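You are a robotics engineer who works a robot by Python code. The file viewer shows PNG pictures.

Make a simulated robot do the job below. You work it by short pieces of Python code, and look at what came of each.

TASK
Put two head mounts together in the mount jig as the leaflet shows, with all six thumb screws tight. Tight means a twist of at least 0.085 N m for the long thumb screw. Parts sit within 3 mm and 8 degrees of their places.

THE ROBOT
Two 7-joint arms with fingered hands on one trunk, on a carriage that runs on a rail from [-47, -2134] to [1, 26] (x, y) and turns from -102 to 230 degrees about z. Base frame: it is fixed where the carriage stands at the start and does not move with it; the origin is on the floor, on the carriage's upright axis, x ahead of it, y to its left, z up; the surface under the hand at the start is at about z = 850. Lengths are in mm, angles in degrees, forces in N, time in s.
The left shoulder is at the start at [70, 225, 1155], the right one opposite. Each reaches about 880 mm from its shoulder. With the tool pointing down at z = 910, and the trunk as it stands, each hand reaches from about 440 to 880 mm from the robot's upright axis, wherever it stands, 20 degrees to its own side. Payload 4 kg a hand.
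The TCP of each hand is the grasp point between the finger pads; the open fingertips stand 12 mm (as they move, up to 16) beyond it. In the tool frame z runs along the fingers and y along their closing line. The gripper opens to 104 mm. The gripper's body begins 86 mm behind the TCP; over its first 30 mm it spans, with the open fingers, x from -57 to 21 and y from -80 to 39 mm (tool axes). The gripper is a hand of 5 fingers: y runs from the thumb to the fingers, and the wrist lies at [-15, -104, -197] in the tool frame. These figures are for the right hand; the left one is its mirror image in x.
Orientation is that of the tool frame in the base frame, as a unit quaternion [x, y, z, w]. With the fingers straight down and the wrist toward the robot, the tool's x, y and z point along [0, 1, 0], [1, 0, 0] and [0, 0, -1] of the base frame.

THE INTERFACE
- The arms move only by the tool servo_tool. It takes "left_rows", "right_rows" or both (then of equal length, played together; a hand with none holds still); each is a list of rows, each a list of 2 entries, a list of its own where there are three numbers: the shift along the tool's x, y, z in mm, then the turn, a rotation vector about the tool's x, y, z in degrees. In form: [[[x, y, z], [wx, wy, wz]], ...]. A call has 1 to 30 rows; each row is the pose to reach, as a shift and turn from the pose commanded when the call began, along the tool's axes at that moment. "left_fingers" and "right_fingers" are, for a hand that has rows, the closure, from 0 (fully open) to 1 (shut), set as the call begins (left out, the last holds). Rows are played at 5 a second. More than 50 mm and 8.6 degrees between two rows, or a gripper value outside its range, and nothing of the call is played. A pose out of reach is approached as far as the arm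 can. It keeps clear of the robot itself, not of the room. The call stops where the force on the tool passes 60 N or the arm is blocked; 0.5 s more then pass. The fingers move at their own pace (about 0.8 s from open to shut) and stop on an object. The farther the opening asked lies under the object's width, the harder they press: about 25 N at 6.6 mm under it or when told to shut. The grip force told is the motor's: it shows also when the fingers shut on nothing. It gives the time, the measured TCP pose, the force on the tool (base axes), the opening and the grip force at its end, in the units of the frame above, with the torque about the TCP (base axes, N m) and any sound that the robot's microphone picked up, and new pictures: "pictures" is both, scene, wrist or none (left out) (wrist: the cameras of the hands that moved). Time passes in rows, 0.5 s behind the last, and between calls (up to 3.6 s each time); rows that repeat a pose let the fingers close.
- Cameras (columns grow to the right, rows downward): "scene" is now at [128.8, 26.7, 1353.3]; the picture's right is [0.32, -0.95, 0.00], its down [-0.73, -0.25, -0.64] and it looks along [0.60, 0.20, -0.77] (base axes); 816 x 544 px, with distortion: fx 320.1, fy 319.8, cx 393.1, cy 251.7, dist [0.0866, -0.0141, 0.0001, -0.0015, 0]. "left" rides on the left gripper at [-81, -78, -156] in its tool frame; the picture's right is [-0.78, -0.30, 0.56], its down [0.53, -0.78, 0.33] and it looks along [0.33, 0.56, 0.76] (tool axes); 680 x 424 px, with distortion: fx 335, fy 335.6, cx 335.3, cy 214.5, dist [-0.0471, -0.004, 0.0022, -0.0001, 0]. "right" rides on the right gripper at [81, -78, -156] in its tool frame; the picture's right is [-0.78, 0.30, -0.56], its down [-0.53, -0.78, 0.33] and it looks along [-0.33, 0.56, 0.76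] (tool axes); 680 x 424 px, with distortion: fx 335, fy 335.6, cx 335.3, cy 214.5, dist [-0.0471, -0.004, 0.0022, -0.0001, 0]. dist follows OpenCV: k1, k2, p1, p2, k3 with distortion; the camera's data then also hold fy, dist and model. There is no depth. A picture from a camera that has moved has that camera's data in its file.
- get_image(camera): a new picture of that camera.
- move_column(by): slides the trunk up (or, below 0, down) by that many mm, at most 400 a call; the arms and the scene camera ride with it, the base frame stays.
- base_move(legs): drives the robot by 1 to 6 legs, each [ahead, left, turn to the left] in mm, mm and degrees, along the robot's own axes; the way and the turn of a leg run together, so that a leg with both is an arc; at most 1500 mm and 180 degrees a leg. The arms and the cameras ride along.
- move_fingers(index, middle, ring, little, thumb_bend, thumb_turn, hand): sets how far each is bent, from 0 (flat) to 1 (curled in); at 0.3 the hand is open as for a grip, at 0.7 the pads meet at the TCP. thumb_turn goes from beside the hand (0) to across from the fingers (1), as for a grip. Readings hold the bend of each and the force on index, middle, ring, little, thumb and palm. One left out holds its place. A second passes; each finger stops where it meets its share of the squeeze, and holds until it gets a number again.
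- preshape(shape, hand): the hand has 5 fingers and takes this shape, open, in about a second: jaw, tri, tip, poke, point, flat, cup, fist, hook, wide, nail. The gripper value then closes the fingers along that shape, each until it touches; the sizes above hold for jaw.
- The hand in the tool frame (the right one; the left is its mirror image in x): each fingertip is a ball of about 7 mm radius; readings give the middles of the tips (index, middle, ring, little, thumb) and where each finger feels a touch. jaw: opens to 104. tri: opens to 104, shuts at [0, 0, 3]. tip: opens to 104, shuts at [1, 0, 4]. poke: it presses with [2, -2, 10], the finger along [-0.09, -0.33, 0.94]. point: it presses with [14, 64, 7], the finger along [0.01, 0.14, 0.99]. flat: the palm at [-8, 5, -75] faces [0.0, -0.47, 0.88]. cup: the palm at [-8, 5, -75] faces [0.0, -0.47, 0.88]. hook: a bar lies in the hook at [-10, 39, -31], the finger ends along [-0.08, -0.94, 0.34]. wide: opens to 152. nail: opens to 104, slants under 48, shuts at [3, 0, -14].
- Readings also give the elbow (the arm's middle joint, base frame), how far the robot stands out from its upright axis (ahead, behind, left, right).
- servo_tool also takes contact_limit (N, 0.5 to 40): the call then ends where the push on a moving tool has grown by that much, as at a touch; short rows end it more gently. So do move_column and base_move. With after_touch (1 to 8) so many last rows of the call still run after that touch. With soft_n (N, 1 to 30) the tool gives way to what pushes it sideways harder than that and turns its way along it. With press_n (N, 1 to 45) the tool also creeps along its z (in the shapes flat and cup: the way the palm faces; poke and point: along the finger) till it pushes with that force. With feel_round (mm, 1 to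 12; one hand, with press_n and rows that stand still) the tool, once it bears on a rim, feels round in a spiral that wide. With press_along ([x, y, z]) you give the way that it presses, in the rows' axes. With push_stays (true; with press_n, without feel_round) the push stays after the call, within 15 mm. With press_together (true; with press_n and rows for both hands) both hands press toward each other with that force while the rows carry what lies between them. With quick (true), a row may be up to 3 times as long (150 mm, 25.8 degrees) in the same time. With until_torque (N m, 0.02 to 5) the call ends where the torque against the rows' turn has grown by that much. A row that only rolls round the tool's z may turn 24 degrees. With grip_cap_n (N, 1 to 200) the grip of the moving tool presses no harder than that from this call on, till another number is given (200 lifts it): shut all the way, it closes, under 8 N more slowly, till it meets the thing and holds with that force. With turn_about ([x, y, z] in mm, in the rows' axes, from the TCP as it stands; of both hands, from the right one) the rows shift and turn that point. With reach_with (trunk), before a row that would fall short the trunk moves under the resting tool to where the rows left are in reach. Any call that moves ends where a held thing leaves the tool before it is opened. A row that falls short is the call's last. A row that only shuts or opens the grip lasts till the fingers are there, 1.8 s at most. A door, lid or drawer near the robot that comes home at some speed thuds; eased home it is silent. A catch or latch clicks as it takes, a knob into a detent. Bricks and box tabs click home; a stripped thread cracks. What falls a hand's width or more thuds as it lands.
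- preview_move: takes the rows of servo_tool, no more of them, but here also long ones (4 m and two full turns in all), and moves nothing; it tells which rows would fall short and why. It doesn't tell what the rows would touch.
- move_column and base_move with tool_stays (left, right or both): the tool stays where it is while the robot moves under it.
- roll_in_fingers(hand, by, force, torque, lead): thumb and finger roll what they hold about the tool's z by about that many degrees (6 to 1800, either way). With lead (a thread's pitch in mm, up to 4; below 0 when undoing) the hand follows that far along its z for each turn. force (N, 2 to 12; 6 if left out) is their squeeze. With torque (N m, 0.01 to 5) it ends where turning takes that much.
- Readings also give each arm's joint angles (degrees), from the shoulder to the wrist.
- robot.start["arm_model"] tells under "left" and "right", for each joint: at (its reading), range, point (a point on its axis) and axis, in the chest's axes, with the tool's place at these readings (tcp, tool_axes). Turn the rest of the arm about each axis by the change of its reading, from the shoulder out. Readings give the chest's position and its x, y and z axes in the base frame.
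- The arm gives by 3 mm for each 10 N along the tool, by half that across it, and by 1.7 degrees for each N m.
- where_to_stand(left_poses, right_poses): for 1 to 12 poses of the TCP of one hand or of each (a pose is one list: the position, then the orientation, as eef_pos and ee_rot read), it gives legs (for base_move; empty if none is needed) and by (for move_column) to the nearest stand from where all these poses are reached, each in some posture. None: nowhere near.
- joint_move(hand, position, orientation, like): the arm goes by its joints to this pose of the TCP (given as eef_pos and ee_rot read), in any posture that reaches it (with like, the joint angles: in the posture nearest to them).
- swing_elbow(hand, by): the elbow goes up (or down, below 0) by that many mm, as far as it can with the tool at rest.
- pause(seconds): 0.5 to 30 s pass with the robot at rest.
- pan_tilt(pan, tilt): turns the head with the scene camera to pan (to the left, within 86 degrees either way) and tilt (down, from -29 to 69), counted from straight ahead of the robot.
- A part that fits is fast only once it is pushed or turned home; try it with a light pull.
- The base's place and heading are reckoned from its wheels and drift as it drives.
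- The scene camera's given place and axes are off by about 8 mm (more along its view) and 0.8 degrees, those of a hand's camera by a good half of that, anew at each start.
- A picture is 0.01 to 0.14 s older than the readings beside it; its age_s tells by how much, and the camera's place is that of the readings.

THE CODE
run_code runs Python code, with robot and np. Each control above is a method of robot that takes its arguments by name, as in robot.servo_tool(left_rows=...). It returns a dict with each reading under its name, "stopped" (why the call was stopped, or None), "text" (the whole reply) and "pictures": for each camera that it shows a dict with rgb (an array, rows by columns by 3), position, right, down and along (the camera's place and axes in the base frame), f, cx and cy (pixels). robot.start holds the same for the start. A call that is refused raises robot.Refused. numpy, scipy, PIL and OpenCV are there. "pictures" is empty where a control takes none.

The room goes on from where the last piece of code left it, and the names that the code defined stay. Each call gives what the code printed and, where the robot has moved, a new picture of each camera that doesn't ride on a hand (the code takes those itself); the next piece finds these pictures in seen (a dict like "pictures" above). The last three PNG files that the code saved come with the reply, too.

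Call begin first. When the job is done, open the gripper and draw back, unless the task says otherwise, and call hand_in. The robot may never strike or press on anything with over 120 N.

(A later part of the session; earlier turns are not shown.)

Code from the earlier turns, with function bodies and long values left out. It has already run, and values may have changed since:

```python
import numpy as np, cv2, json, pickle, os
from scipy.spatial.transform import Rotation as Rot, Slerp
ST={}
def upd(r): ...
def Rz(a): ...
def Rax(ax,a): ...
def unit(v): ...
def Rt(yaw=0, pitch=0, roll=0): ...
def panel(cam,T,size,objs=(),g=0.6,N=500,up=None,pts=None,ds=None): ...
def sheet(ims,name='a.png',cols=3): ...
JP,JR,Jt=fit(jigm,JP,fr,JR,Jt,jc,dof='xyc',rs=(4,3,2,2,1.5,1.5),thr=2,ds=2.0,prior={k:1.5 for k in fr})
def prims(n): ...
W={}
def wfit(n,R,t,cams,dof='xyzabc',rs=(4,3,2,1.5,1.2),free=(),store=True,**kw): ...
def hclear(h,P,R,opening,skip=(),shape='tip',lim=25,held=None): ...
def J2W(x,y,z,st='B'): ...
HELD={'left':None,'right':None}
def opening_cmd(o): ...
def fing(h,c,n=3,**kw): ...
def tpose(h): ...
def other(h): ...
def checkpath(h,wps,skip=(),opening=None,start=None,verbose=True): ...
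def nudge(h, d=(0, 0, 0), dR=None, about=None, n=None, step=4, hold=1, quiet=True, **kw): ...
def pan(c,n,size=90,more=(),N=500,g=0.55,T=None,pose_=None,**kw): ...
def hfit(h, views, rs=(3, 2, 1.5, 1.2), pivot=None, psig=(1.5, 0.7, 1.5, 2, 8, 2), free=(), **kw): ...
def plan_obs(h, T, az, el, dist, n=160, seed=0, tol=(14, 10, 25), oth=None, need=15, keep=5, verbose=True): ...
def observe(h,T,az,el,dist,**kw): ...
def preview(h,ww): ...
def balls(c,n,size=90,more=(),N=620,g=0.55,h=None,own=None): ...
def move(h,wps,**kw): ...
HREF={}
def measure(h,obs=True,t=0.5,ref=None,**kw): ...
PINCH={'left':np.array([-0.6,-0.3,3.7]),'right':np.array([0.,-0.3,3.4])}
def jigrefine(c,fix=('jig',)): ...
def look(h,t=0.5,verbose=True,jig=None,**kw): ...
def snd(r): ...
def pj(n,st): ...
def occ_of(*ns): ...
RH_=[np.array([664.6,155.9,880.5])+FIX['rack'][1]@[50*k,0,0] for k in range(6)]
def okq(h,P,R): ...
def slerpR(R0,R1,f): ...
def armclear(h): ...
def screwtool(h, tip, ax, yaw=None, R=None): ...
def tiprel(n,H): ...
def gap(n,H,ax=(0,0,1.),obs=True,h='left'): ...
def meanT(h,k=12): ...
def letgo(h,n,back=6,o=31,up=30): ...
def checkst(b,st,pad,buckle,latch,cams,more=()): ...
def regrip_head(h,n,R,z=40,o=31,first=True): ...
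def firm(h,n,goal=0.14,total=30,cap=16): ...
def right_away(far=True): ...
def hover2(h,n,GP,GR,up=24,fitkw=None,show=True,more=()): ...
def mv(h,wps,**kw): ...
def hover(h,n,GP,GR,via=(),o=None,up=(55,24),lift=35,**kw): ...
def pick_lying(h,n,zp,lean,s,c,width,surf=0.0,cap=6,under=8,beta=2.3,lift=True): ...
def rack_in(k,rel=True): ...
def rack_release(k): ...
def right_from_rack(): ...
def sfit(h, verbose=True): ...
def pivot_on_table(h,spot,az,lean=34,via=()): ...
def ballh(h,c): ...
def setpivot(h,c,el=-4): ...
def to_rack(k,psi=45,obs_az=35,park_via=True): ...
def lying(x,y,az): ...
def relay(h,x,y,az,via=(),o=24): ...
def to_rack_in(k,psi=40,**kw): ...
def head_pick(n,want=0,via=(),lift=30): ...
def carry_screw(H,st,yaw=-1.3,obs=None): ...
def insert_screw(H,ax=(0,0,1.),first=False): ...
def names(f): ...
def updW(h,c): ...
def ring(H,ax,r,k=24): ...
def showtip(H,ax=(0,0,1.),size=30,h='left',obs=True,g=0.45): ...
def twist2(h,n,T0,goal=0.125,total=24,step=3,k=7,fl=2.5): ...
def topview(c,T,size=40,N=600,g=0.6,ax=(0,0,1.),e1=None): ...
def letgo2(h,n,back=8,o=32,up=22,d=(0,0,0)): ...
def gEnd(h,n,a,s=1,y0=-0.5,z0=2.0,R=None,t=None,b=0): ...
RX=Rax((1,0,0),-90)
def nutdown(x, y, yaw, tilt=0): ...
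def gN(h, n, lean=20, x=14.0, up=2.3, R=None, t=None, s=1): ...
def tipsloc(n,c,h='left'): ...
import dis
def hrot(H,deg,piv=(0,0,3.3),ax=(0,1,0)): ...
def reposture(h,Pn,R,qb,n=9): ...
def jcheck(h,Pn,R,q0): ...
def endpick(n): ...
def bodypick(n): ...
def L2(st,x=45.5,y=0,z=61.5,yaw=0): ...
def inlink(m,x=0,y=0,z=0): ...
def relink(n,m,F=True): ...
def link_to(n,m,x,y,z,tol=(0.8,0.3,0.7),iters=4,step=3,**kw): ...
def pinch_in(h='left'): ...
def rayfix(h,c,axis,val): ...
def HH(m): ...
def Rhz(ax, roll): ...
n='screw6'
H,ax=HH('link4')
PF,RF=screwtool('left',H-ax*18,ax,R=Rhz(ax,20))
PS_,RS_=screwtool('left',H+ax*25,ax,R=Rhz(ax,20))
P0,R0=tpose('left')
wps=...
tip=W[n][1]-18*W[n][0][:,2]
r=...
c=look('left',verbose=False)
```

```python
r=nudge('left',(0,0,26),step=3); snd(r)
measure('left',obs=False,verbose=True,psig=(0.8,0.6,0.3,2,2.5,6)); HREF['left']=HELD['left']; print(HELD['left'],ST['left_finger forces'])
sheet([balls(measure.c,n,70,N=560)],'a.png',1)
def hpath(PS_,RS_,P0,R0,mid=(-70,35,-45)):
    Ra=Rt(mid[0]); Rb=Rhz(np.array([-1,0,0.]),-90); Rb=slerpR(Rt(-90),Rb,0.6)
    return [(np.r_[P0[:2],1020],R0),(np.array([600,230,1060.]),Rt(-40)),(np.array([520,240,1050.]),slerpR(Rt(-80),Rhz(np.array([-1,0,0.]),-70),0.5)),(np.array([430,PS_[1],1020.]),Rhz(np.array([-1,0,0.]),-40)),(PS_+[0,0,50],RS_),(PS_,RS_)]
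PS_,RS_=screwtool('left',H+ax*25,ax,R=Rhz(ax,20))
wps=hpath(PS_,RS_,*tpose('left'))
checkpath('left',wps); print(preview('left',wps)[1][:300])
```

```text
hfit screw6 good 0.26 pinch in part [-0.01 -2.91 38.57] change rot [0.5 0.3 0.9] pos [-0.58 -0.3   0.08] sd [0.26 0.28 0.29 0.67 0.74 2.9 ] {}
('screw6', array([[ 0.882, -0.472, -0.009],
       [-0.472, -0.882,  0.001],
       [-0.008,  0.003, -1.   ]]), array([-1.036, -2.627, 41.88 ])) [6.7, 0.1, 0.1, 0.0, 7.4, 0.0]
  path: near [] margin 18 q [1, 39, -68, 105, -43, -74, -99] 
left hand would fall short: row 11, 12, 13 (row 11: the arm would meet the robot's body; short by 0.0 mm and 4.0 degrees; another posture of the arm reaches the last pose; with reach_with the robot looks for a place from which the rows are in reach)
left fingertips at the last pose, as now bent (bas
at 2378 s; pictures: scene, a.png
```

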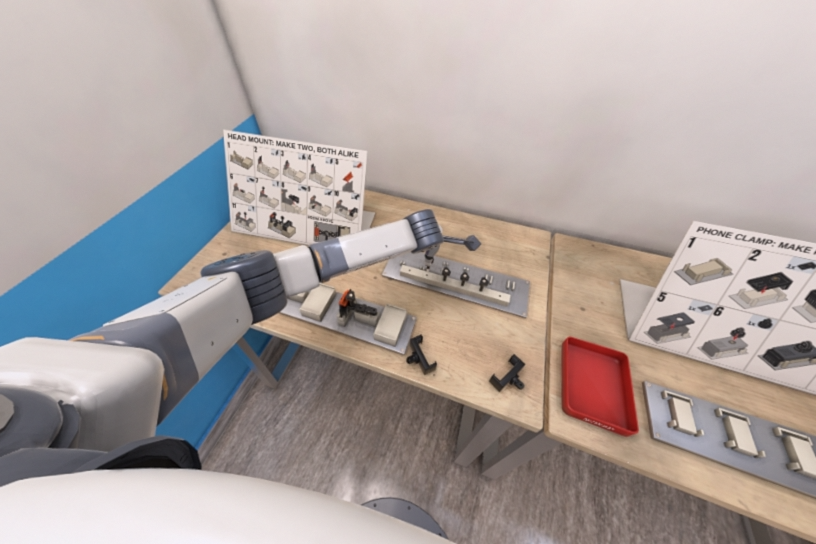

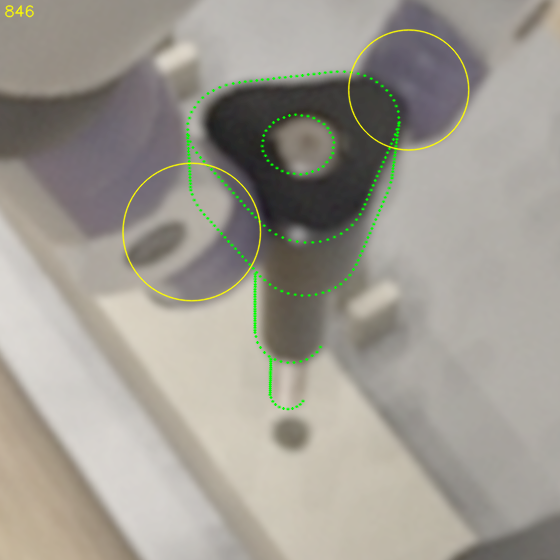

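```python
P0,R0=tpose('left'); X=np.array([-1,0,0.])
def hpath(H,ax,roll,P0,R0,gapx=12):
    PS_,RS_=screwtool('left',H+ax*gapx,ax,R=Rhz(ax,roll))
    PF,RF=screwtool('left',H-ax*18,ax,R=Rhz(ax,roll))
    y=PS_[1]
    w=[(np.r_[P0[:2],1020],R0),(np.array([600,y+10,1060.]),Rt(-40)),(np.array([520,y+20,1050.]),slerpR(Rt(-80),Rhz(X,-70),0.5)),(np.array([440,y+10,1010.]),Rhz(X,min(-50,roll))),(PS_+[0,0,30],Rhz(ax,min(-40,roll))),(PS_,Rhz(ax,min(-40,roll))),(PS_,RS_)]
    return w,(PF,RF)
for st,m in (('B','link4'),('A','link3')):
    H,ax=HH(m)
    for roll in (-45,-30,-15,0,20):
        w,f=hpath(H,ax,roll,P0,R0)
        print(st,roll,preview('left',w+[f])[1].split('\n')[0][:200])
```

```text
B -45 every row is in reach
B -30 every row is in reach
B -15 every row is in reach
B 0 left hand would fall short: row 12, 13 (row 12: the arm would meet the robot's body; short by 0.0 mm and 5.0 degrees; another posture of the arm reaches the last pose; with reach_with the robot looks 
B 20 left hand would fall short: row 12, 13, 14 (row 12: the arm would meet the robot's body; short by 0.0 mm and 4.0 degrees; another posture of the arm reaches the last pose; with reach_with the robot lo
A -45 left hand would fall short: row 9, 10, 11, 12, 13 (row 9: joint 7 at its end (1 is at the shoulder); short by 26.0 mm and 17.0 degrees; another posture of the arm reaches the last pose; with reach_wit
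A -30 left hand would fall short: row 9, 10, 11, 12, 13 (row 9: joint 7 at its end (1 is at the shoulder); short by 26.0 mm and 17.0 degrees; another posture of the arm reaches the last pose; with reach_wit
A -15 left hand would fall short: row 9, 10, 11, 12, 13 (row 9: joint 7 at its end (1 is at the shoulder); short by 26.0 mm and 17.0 degrees; another posture of the arm reaches the last pose; with reach_wit
A 0 left hand would fall short: row 9, 10, 11, 12, 13 (row 9: joint 7 at its end (1 is at the shoulder); short by 26.0 mm and 17.0 degrees; another posture of the arm reaches the last pose; with reach_wit
A 20 left hand would fall short: row 9, 10, 11, 12, 13 (row 9: joint 7 at its end (1 is at the shoulder); short by 26.0 mm and 17.0 degrees; another posture of the arm reaches the last pose; with reach_wit
at 2378 s; pictures: scene
```

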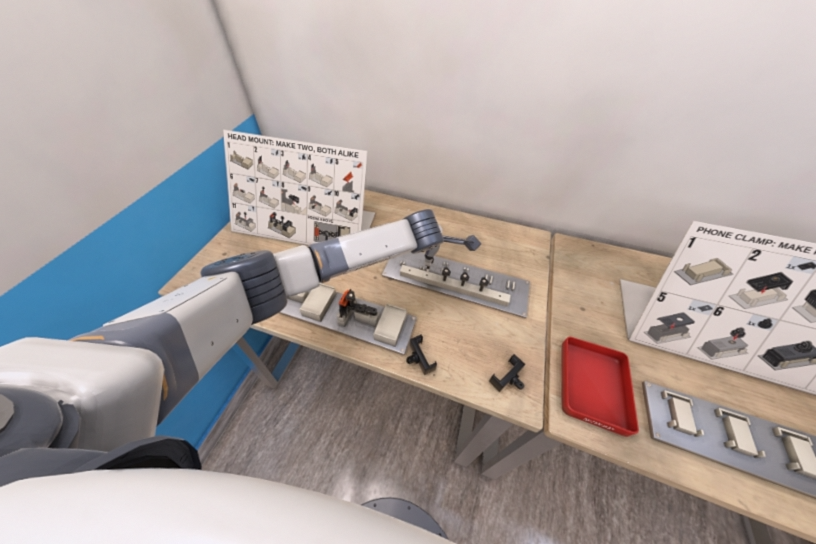

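```python
H,ax=HH('link4')
w,f=hpath(H,ax,-22,P0,R0,gapx=20)
print(preview('left',w+[f])[1].split('\n')[0][:200]); print(hclear('left',*f,32,skip=(n,),lim=40)[:5])
mv('left',w[:4],step=22,astep=6); print(ST['left_joint angles'],ST['left_finger forces'])
mv('left',w[4:],step=12,astep=5); print(ST['left_joint angles'],ST['left_finger forces'],armclear('left'))
measure('left',obs=False,verbose=True,psig=(0.8,0.6,0.3,2,3,6)); c=measure.c; print(c['nloc'])
tiprel(n,H)
sheet([pan(c,n,110,more=('link4','link2'),N=620,T=H+ax*30),cv2.resize(c['rgb'],(994,620))[:,187:807]],'a.png',2)
```

```text
every row is in reach
[(10.4, 'index', 'jig'), (10.4, 'index2', 'jig'), (14.4, 'index2', 'table'), (14.4, 'index3', 'table'), (21.3, 'index', 'table')]
  path: near [] margin 22 q [-16, 57, -36, 119, -48, -16, -37] 
[-11.4, 59.7, -41.8, 118.6, -53.9, -18.7, -29.2] [7.0, 0.0, 0.0, 0.0, 7.9, 0.0]
  path: near [] margin 26 q [-4, 49, -60, 109, -47, -42, -60] 
[-7.3, 47.7, -56.0, 108.7, -46.8, -40.4, -63.1] [7.5, 0.1, 0.0, 0.1, 8.0, 0.0] []
hfit screw6 good 0.29 pinch in part [ 0.49 -3.29 38.63] change rot [-0.  -1.  -1.9] pos [-0.62 -0.08  0.05] sd [0.39 0.31 0.29 0.46 0.47 3.41] {}
75
   tip rel (jig) [  0.4 -20.5   1. ] axis [ 0.093 -0.996  0.006] F [0.2 0.3 0.1]
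at 2391 s; pictures: scene, a.png
```

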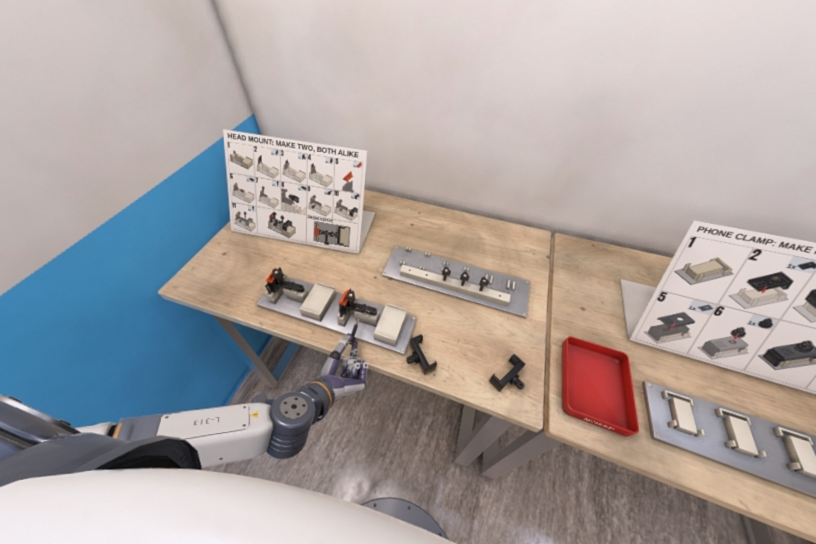

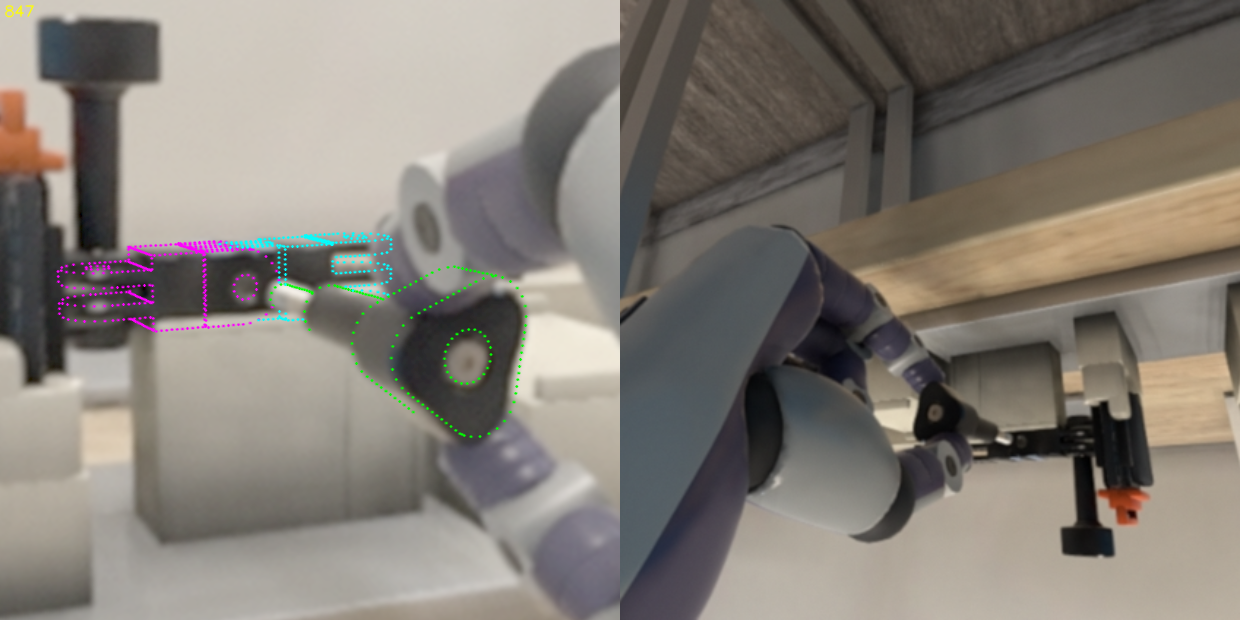

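```python
PF,RF=screwtool('left',H-ax*18,ax,R=Rhz(ax,-22))
OTH=[(PF,RF),tpose('left'),(PF,Rax(ax,25)@RF),(PF,Rax(ax,-10)@RF)]
for az,el in ((85,55),(60,45),(100,35)):
    print(az,el); o=plan_obs('right',H+ax*14,az,el,200,tol=(25,12,30),n=300,oth=OTH)
print(tpose('right'),ST['right_joint angles'])
```

```text
85 55
  obs 1.64 [524. 129. 900.] [52, 10, -93, 69, 38, -25, 56] 33 ((77, 50, 203), array([140., 182.]), 90) of 82
  obs 1.73 [521. 153. 921.] [53, 8, -92, 69, 42, -27, 56] 31 ((78, 58, 211), array([174., 240.]), 82) of 82
60 45
  obs 1.47 [500. 124. 895.] [47, 13, -91, 76, 19, -31, 70] 36 ((63, 46, 203), array([169., 157.]), 74) of 86
  obs 1.58 [508.  92. 920.] [45, 16, -89, 87, 2, -47, 79] 39 ((57, 46, 216), array([ 98., 144.]), 99) of 86
100 35
  obs 2.44 [539. 138. 901.] [57, 3, -97, 52, 109, -26, -54] 26 ((82, 37, 216), array([250., 100.]), 80) of 6
  obs 2.58 [542. 109. 899.] [54, 12, -97, 66, 48, -19, 49] 35 ((86, 45, 217), array([ 87., 168.]), 117) of 6
(array([ 501.9, -399.6, 1309.3]), array([[ 0.167,  0.971,  0.173],
       [ 0.986, -0.164, -0.031],
       [-0.002,  0.175, -0.984]])) [82.9, 87.6, -67.7, 123.9, 63.7, -70.2, 49.0]
at 2391 s; pictures: none, as the robot has not moved
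```

```python
move('right',[(np.array([500,-300,1150.]),Rt(0,10)),(np.array([500,-100,1060.]),Rt(30,20))])
co=observe('right',H+ax*14,75,48,200,tol=(15,8,25),n=400,oth=OTH)
print(co['position'],co['nloc'],ST['right_joint angles'])
co=jigrefine(co); cl=look('left',jig=True)
wfit('link4',*W['link4'],[co,cl],psig=(1,1,0.2,0.5,0.7,2),rs=(2.5,1.5,1.2,1),occ=occ_of('link2','screw1')); pj('link4','B')
hfit('left',[(cl,cl),(co,cl)],verbose=True,psig=(1,0.8,0.5,2,3,6),rs=(3,2,1.5,1.2)); updW('left',cl)
H,ax=HH('link4'); tiprel(n,H)
sheet([pan(c,n,90,more=('link4','link2'),N=620,T=H+ax*25) for c in (cl,co)]+[panel(c,H+ax*8,45,g=0.45,N=620,pts=ring(H,ax,2.9,12)) for c in (cl,co)],'a.png',2)
```

```text
path: near [] margin 14 q [40, 52, -71, 122, 9, -45, 56] 
  obs 1.07 [489. 102. 890.] [39, 13, -79, 80, 20, -47, 84] 36 ((77, 51, 207), array([ 91., 200.]), 85) of 81
  obs 1.16 [513. 125. 892.] [43, 13, -86, 73, 18, -25, 71] 36 ((70, 45, 202), array([140., 182.]), 85) of 81
  path: near [] margin 24 q [31, 11, -68, 80, 17, -49, 74] 
loc 848 right n 588 d [-0.48  0.19  0.14 -0.02 -0.   -0.05] sd 0.06 tcp [485.97 103.96 892.15]
[ 437.301   99.218 1075.901] 588 [40.6, 13.8, -82.2, 80.5, 20.1, -46.7, 87.4]
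loc 849 left n 75 d [1.12 0.48 0.78 0.01 0.02 0.05] sd 0.35 tcp [403.54 217.39 911.81]
link4 fit n=424 good=0.15 rms=0.18 t=[489.62 252.17 912.2 ] eul=[  0.   -0.3 -86.5] sd=[0.29 0.25 0.14 0.41 0.62 0.72]
   link4 in jig [18.32 -1.08 61.65] [ 0.1 -0.3  4.8]
hfit screw6 good 0.34 pinch in part [ 0.83 -3.29 38.59] change rot [0.1 0.1 2.5] pos [-0.3   0.16 -0.03] sd [0.24 0.19 0.12 0.28 0.32 2.38] {}
   tip rel (jig) [ -0.1 -20.6   0.8] axis [ 0.093 -0.996  0.003] F [-0.   0.   0.1]
at 2399 s; pictures: scene, a.png
```

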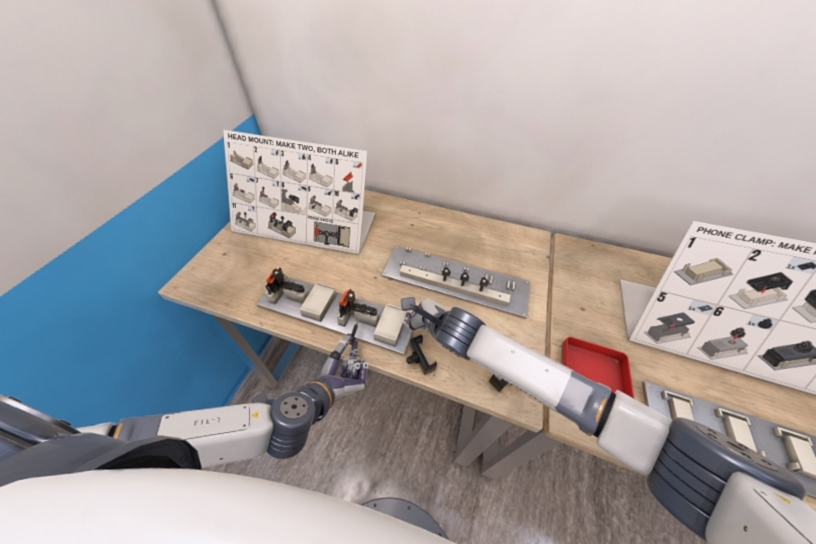

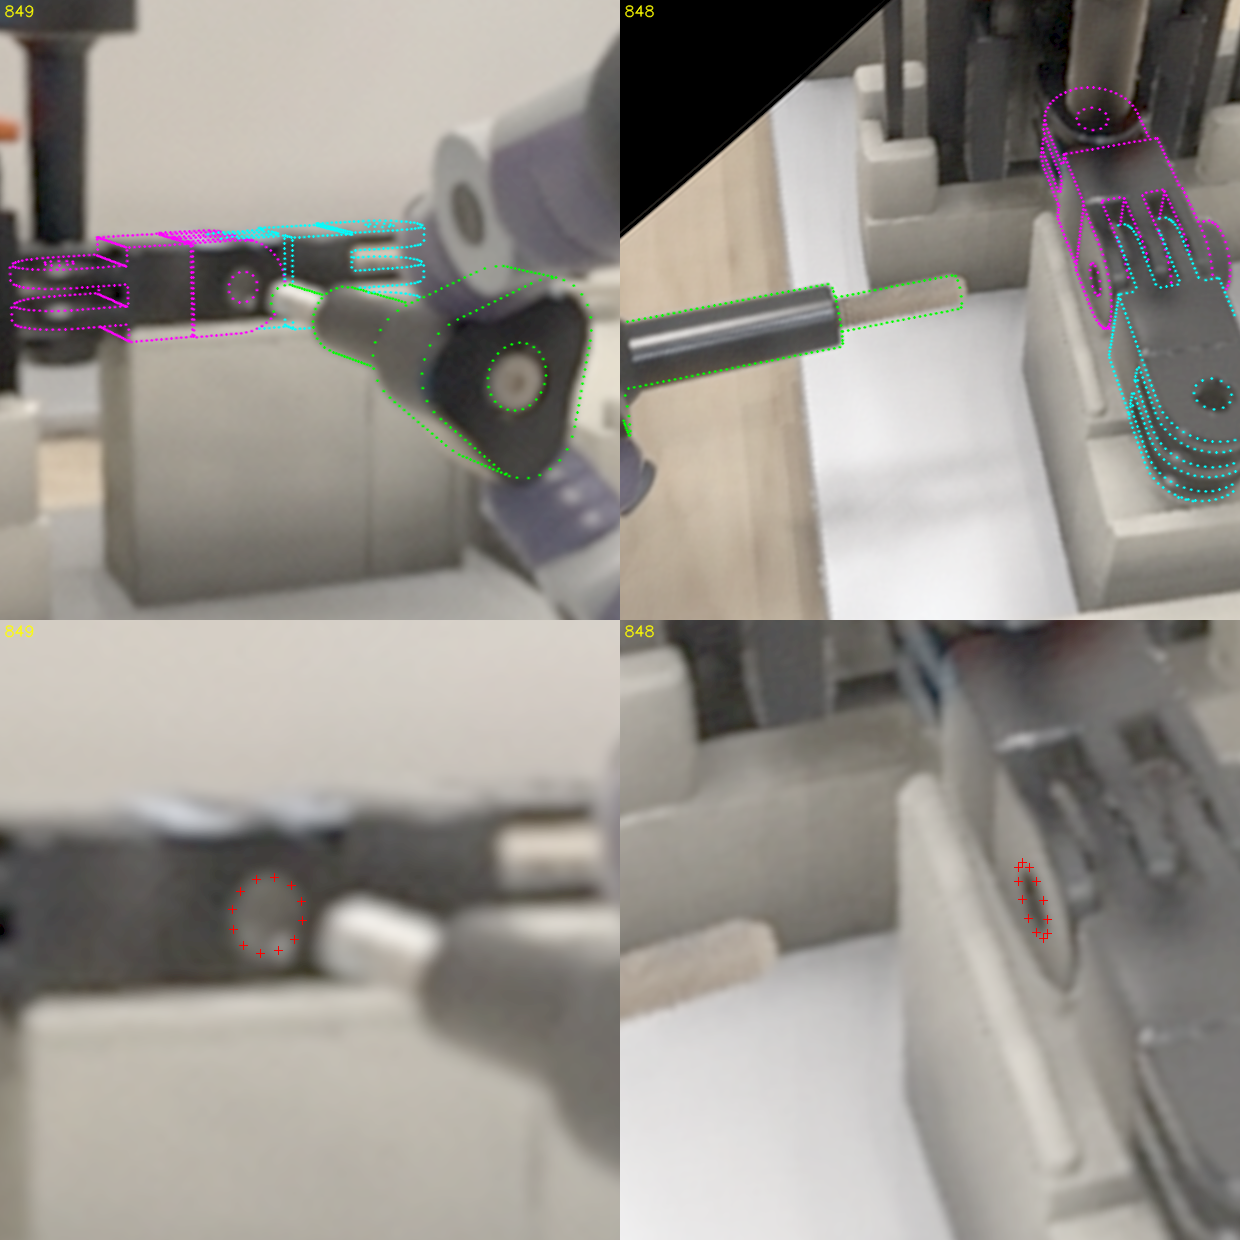

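```python
HREF['left']=HELD['left']
axB=-Rz(-91.3+3.5)[:,1]; ax=axB
def meas2(h='left',fit=True):
    cl=look(h,verbose=False,jig=True); co=look(other(h),0,verbose=False,jig=True)
    if fit:
        HELD[h]=HREF[h]; hfit(h,[(cl,cl),(co,cl)],psig=(0.6,0.5,0.5,1.5,3,4),rs=(2.5,1.5,1.2))
    updW(h,cl); measure.c=cl; measure.co=co
def tipax(n,H,ax):
    R,t=W[n]; tip=t-18*R[:,2]; e1=unit(np.cross([0,0,1.],ax)) if abs(ax[2])<0.7 else JR[:,0]; e2=np.cross(ax,e1)
    B=np.c_[e1,e2,ax]; d=B.T@(tip-H); a=B.T@R[:,2]
    print('   tip (side,up,out)',d.round(2),'tilt deg',np.degrees(a[:2]).round(1),'F',(B.T@np.array(ST['left_mean force'])).round(1)); return d,B
def tip_to(n,H,ax,out,off=(0,0),iters=3,tol=0.45,fit=True,step=2,**kw):
    for i in range(iters+1):
        meas2(fit=fit); d,B=tipax(n,H,ax); R,t=W[n]
        e=np.array([off[0],off[1],out])-d; a=np.degrees(np.arccos(np.clip(R[:,2]@ax,-1,1)))
        if (np.linalg.norm(e[:2])<tol and abs(e[2])<1.2 and a<1.3) or i==iters: return None
        r=nudge('left',B@e,Rot.from_rotvec(np.cross(R[:,2],ax)).as_matrix() if a>0.8 else None,about=t-18*R[:,2],step=step,**kw)
        if r['stopped']: return r
def showh(n,H,ax,size=36,more=()):
    cs=(measure.c,measure.co)
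    sheet([pan(c,n,70,more=more,N=560,T=H+ax*15,g=0.45) for c in cs]+[panel(c,H+ax*3,size,g=0.45,N=560,pts=ring(H,ax,2.9,8)) for c in cs],'a.png',2)
tip_to(n,H,ax,4,off=(0,-0.3),contact_limit=2)
showh(n,H,ax)
```

```text
tip (side,up,out) [-1.51  0.74 20.59] tilt deg [1.8 0.2] F [-0.1  0.1  0.1]
   tip (side,up,out) [-1.53 -0.61  2.77] tilt deg [0.3 0.1] F [ 0.2 -0.2 -0.4]
   tip (side,up,out) [-0.37 -0.8   4.38] tilt deg [ 1.1 -0.3] F [-0.1 -0.3 -0.1]
   tip (side,up,out) [ 0.44 -0.83  3.76] tilt deg [-0.9  0. ] F [-0.1  0.3 -0.2]
at 2404 s; pictures: scene, a.png
```

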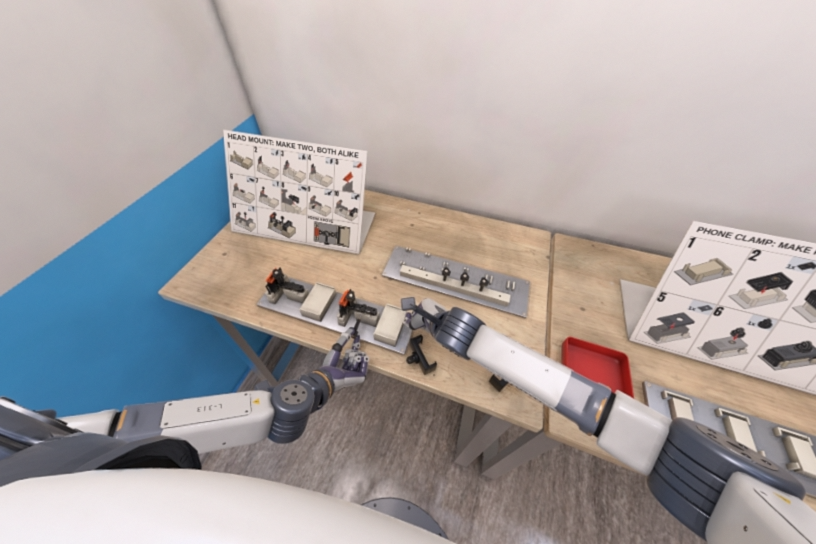

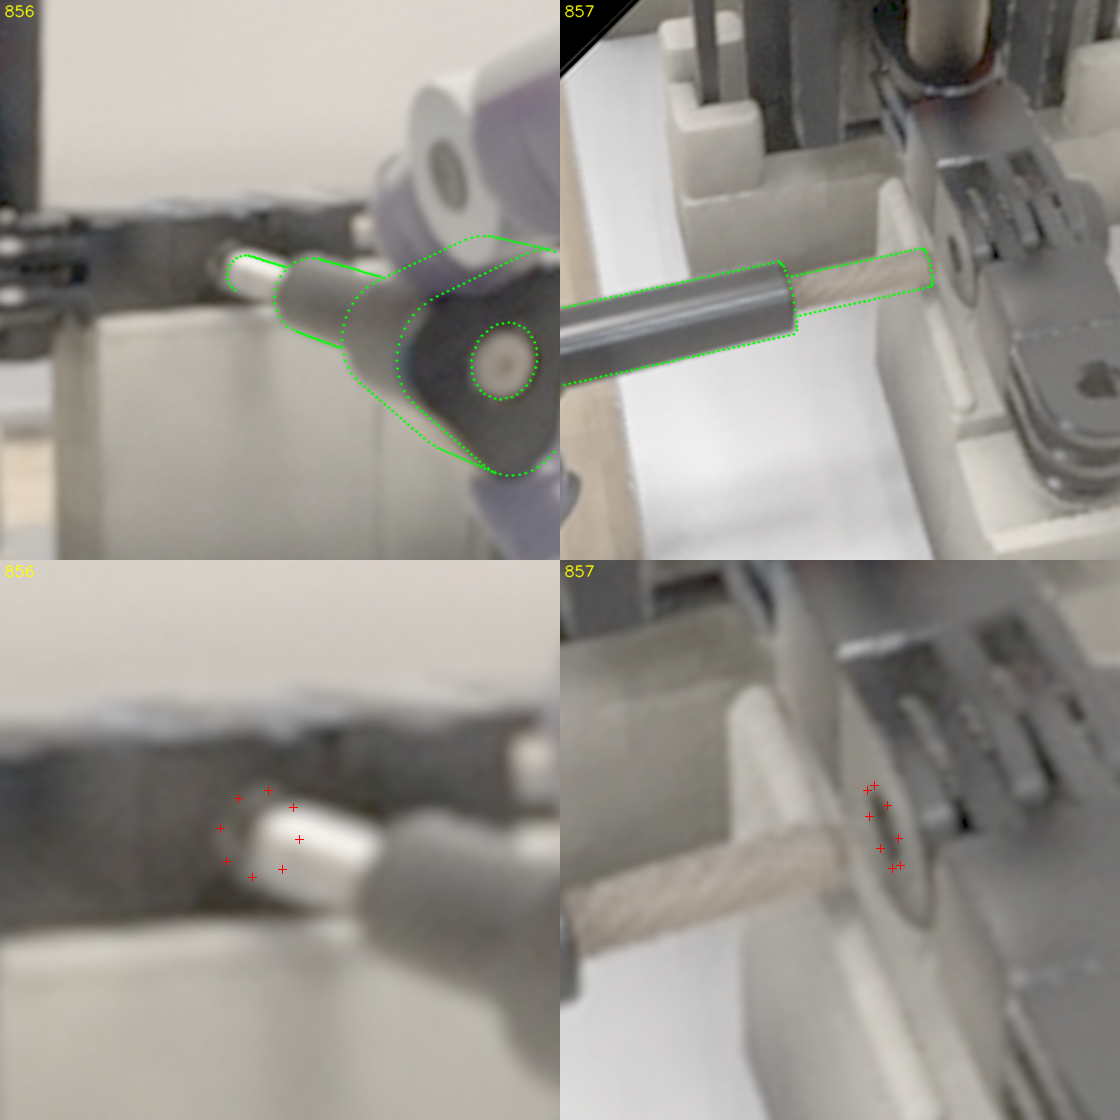

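```python
d,B=tipax(n,H,ax)
r=nudge('left',B@np.array([-0.3,0.5,-7]),step=0.7,contact_limit=2,hold=0); snd(r)
meas2(); d,B=tipax(n,H,ax)
if not r['stopped']:
    r=nudge('left',B@np.array([-0.5*d[0],-0.5*(d[1]+0.3),-6]),step=0.7,contact_limit=2.5,hold=0); snd(r)
    meas2(); d,B=tipax(n,H,ax)
if not r['stopped']:
    r=nudge('left',B@np.array([-0.5*d[0],-0.5*(d[1]+0.3),-17.5-d[2]]),step=0.7,contact_limit=2.5,hold=0); snd(r)
    meas2(); d,B=tipax(n,H,ax)
showh(n,H,ax,more=('link4','link2'))
```

```text
tip (side,up,out) [ 0.44 -0.83  3.76] tilt deg [-0.9  0. ] F [-0.1  0.3 -0.2]
   tip (side,up,out) [-0.07  0.47 -3.71] tilt deg [0.1 0.7] F [-0.1 -0.3  0.3]
   tip (side,up,out) [-0.31  0.07 -8.71] tilt deg [0.1 0.5] F [-0.1 -0.3  0.2]
t=2412.7 stop=stopped in row 12 (left hand): the force on the tool changed by as much as was asked | left p=[440.7, 219.3, 911.1] F=[-0.4, -0.7, -0.1] T=[0.0, -0.01, 0.01] open=17.5 grip=11.9 ff=[9.6, 0.0, 0.1, 0.1, 9.9, 0.0]
   tip (side,up,out) [  0.34   0.89 -15.62] tilt deg [0.8 1.2] F [-0.3 -0.  -0.1]
at 2413 s; pictures: scene, a.png
```

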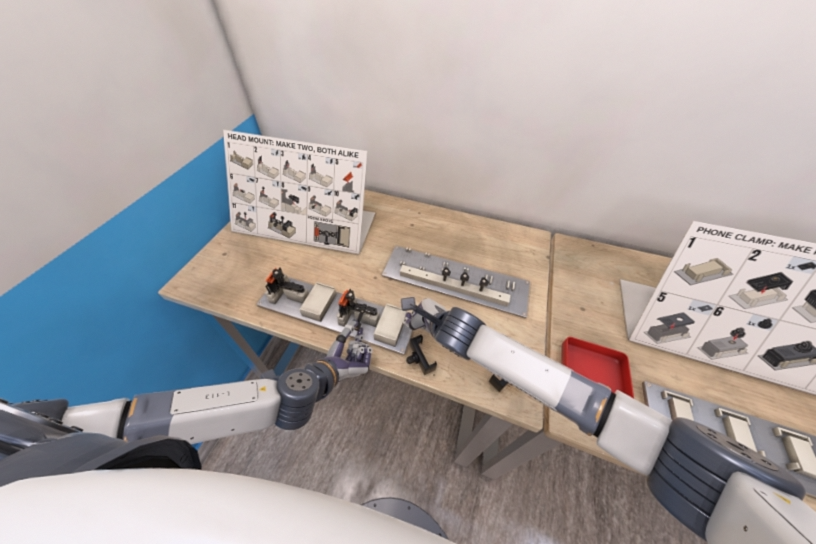

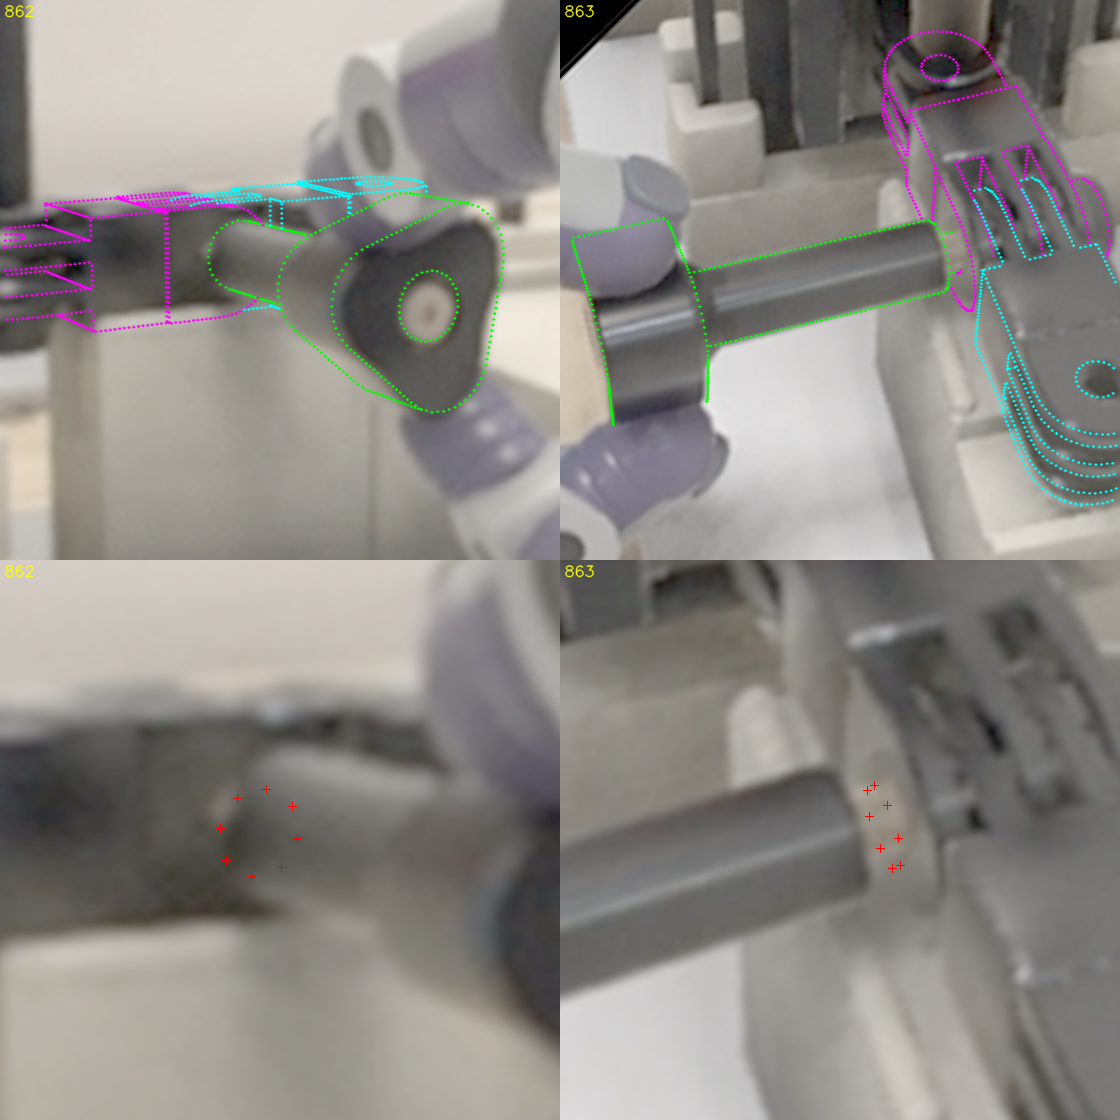

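```python
def pinchrel(H,ax,c=None,h='left'):
    c=c or measure.c; e1=unit(np.cross([0,0,1.],ax)) if abs(ax[2])<0.7 else JR[:,0]; e2=np.cross(ax,e1); B=np.c_[e1,e2,ax]
    d=B.T@(c['tp']+c['tR']@PINCH[h]-H); print('   pinch (side,up,out)',d.round(2),'tool tilt',np.degrees(B.T@-c['tR'][:,2])[:2].round(1)); return d,B
d,B=pinchrel(H,ax)
r=nudge('left',B@np.array([-d[0]*0.5,-0.5,-1.0]),n=2); print(ST['left_mean force'])
meas2(); tipax(n,H,ax); pinchrel(H,ax)
r=roll('left',360,torque=0.05); snd(r)
W[n]=(W[n][0],H+ax*2.5)
gap(n,H,ax)
showh(n,H,ax,more=('link4','link2'))
```

```text
pinch (side,up,out) [ 3.39  0.75 40.79] tool tilt [-1.3  0.2]
[0.12, 0.31, -0.03]
   tip (side,up,out) [ -0.45   1.02 -15.42] tilt deg [-0.4  0. ] F [0.4 0.4 1.2]
   pinch (side,up,out) [ 1.31 -0.4  40.48] tool tilt [-1.3  0.1]
Traceback (most recent call last):
  File "code302", line 7, in <module>
    r=roll('left',360,torque=0.05); snd(r)
TypeError: 'int' object is not callable
at 2415 s; pictures: scene
```

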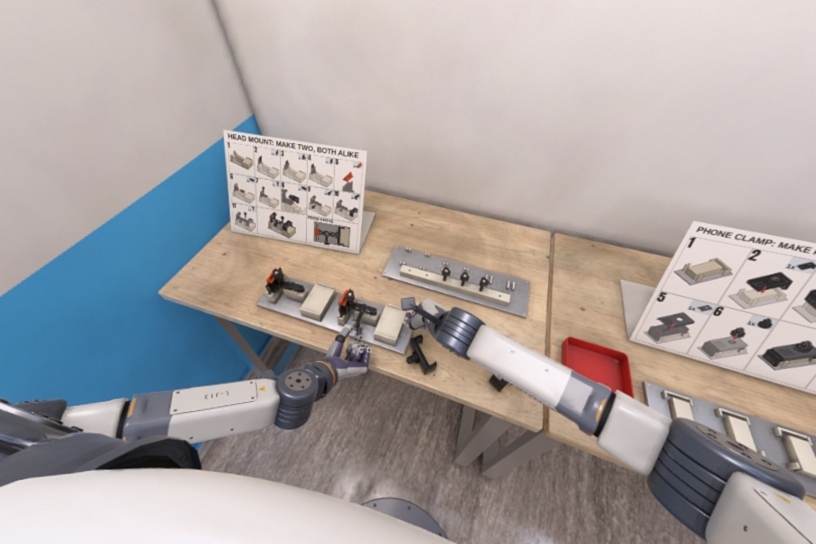

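```python
def rollf(h,by,force=6,torque=0.05,lead=0.8):
    kw=dict(hand=h,by=by,force=force)
    if torque: kw['torque']=torque
    if lead: kw['lead']=lead
    r=robot.roll_in_fingers(**kw); upd(r); HELD[h]=None
    keep=('time','fingers rolled','strokes','stopped','heard',h+'_eef_pos',h+'_opening',h+'_mean force',h+'_joint angles')
    print(' | '.join(l for l in r['text'].split('\n') if l.startswith(keep)))
    return r
r=rollf('left',360,torque=0.05); snd(r)
W[n]=(W[n][0],H+ax*2.5)
gap(n,H,ax); pinchrel(H,ax)
showh(n,H,ax,more=('link4','link2'))
```

```text
time: 2427.3 | left_eef_pos: [441.2, 221.9, 911.5] | left_opening: 30.2 | left_joint angles: [-1.7, 48.1, -56.5, 105.4, -41.4, -35.2, -65.7] | fingers rolled: 368.0 | strokes: 6
screw6 score 0.08 shoulder [480.72 223.68 912.51] axis [-0.998 -0.062  0.017] lobe az 93.1
   gap (jig axes) [ 0.44 -2.83  0.17]
   pinch (side,up,out) [ 1.21 -0.31 39.55] tool tilt [-1.3  0.1]
at 2428 s; pictures: scene, a.png
```

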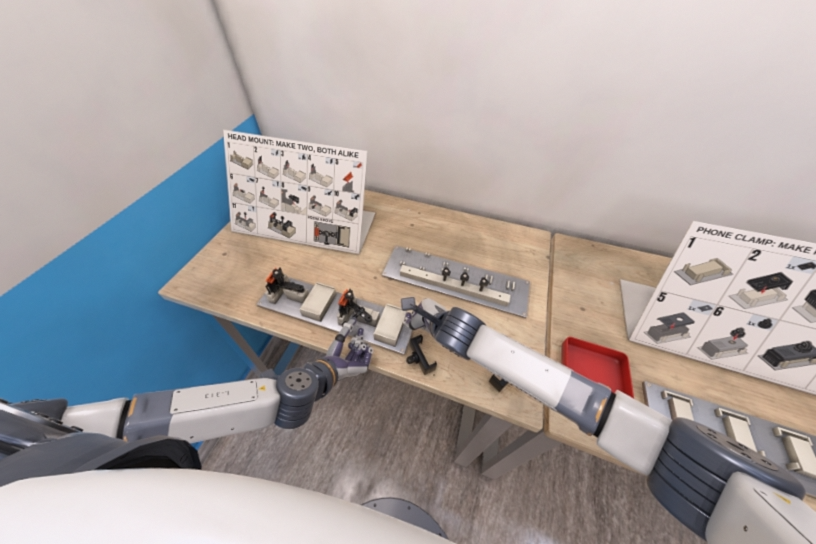

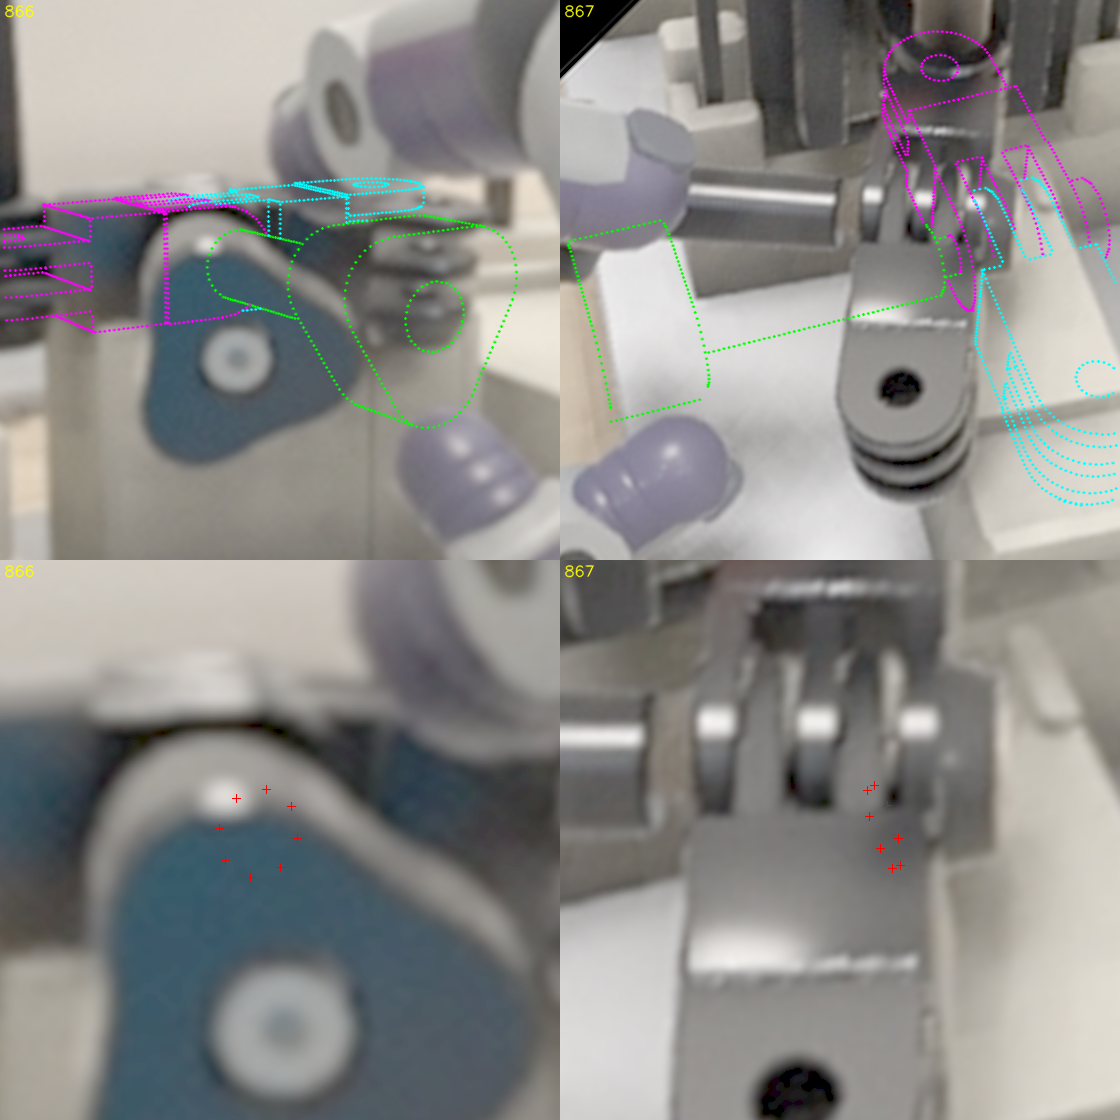

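```python
cl,co=measure.c,measure.co
T=J2W(35,-15,65,'B')
sheet([panel(cl,T,150,g=0.5,N=700),panel(co,T,150,g=0.5,N=700)],'a.png',2)
sheet([pan(cl,'screw1',110,more=('base2','latch1','buckle2'),T=J2W(10,0,75,'B'),N=700),pan(co,'screw1',110,more=('base2','latch1','buckle2'),T=J2W(10,0,75,'B'),N=700)],'b.png',2)
print(r['text'])
```

```text
time: 2427.3
left_eef_pos: [441.2, 221.9, 911.5]
left_ee_rot: [0.59, -0.392, 0.583, -0.399]
left_wrist_force: [-0.8, 0.2, -0.3]
left_wrist_torque: [0.04, 0.02, 0.0]
left_opening: 30.2
left_grip_force: 0.1
left_shape: tip
left_bend: [0.61, 0.95, 0.98, 0.98, 0.59, 1.0]
left_finger forces: [0.0, 0.1, 0.1, 0.0, 0.0, 0.0]
left_fingertips: [[-2.7, 19.3, 4.1], [8.0, -3.4, -51.3], [25.4, -5.9, -58.8], [36.0, -5.9, -64.8], [2.1, -21.0, 3.1]]
left_joint angles: [-1.7, 48.1, -56.5, 105.4, -41.4, -35.2, -65.7]
left_elbow: [75.2, 468.3, 1171.8]
right_eef_pos: [486.2, 103.1, 893.0]
right_ee_rot: [0.677, 0.694, 0.103, -0.222]
right_wrist_force: [-0.2, -0.4, 0.5]
right_wrist_torque: [-0.04, 0.01, -0.02]
right_opening: 96.2
right_grip_force: 0.1
right_shape: fist
right_bend: [1.0, 1.0, 1.0, 1.0, 0.85, 0.85]
right_finger forces: [0.1, 0.0, 0.1, 0.0, 0.0, 0.1]
right_fingertips: [[4.9, -4.6, -58.4], [-10.0, -6.8, -56.7], [-25.1, -9.6, -63.0], [-37.8, -10.3, -67.3], [20.0, 17.9, -19.2]]
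right_joint angles: [40.6, 13.8, -82.2, 80.5, 20.1, -46.7, 87.4]
right_elbow: [289.7, -287.3, 1157.0]
trunk travel left (down, up): [-905.0, 35.0]
robot x, y, heading: [3.7, 1.7, -0.0]
stands out: [543.0, 228.0, 546.0, 2356.0]
chest position: [-0.2, 1.6, 1410.4]
chest axes: [[1.0, 0.0, 0.0], [0.0, 1.0, 0.0], [0.0, 0.0, 1.0]]
head pan, tilt: [18.7, 50.6]
fingers rolled: 368.0
strokes: 6
at 2428 s; pictures: a.png, b.png
```

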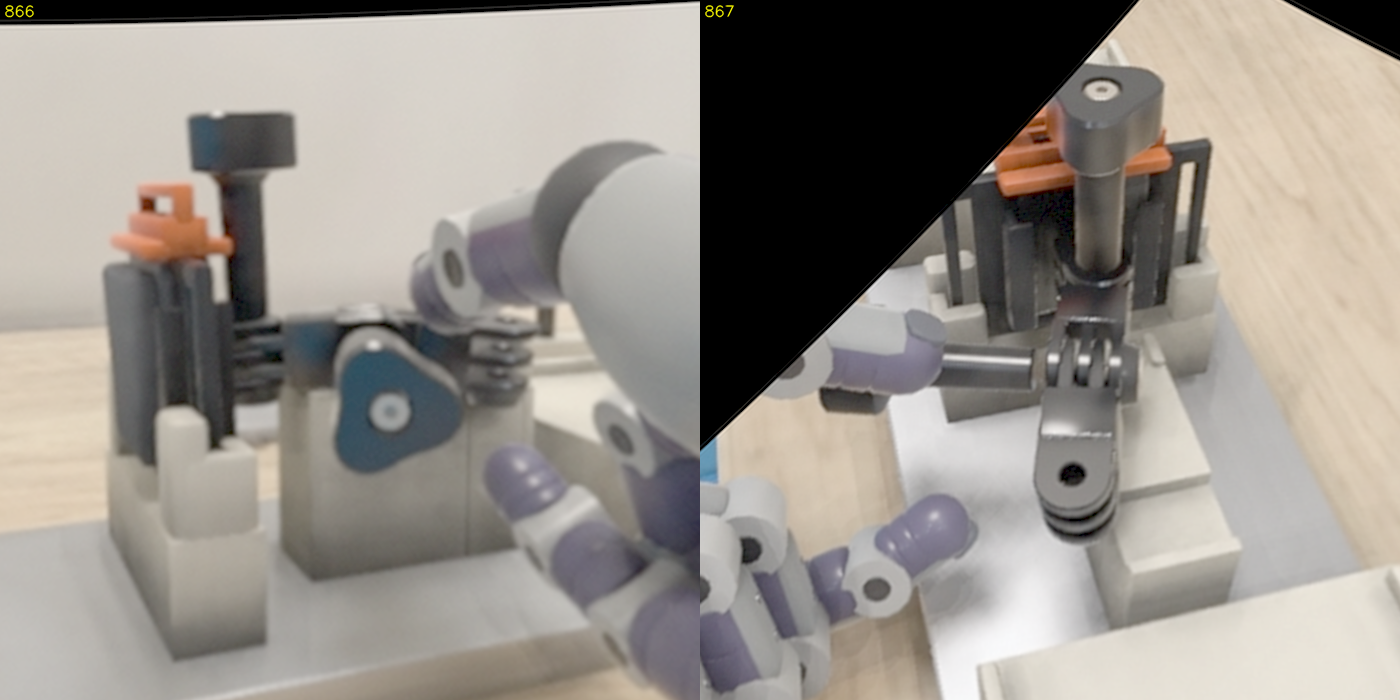

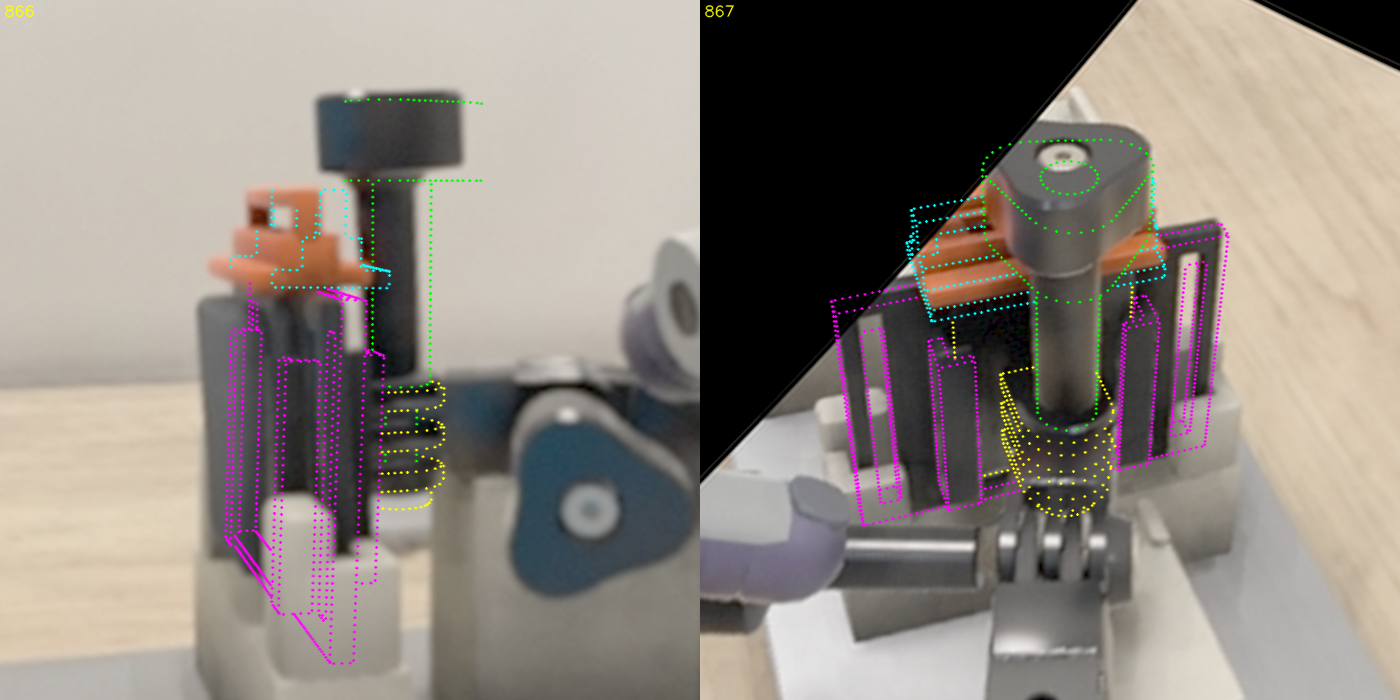

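```python
W0={k:W[k] for k in ('link4','link2','screw6','screw1','base2','latch1','buckle2','pad2')}
def swung(yaw,tilt,dx=-1.5,dz=1.0):
    D=Rax(JR[:,1],-tilt); o=J2W(17.9+dx,-0.3,61.5+dz,'B')
    R=D@Rz(yaw)@JR
    return (R,o),(R@RX,o+R[:,0]*27.69)
ims=[]
for yaw in (-19,-22,-25):
    a,b=swung(yaw,3.5)
    ims.append(panel(co,J2W(48,-12,63,'B'),80,[(prims('link4'),*a),(prims('link2'),*b)],g=0.5,N=500))
for yaw in (-19,-22,-25):
    a,b=swung(yaw,3.5)
    ims.append(panel(cl,J2W(48,-12,63,'B'),80,[(prims('link4'),*a),(prims('link2'),*b)],g=0.5,N=500))
sheet(ims,'a.png',3)
```

```text
at 2428 s; pictures: a.png
```

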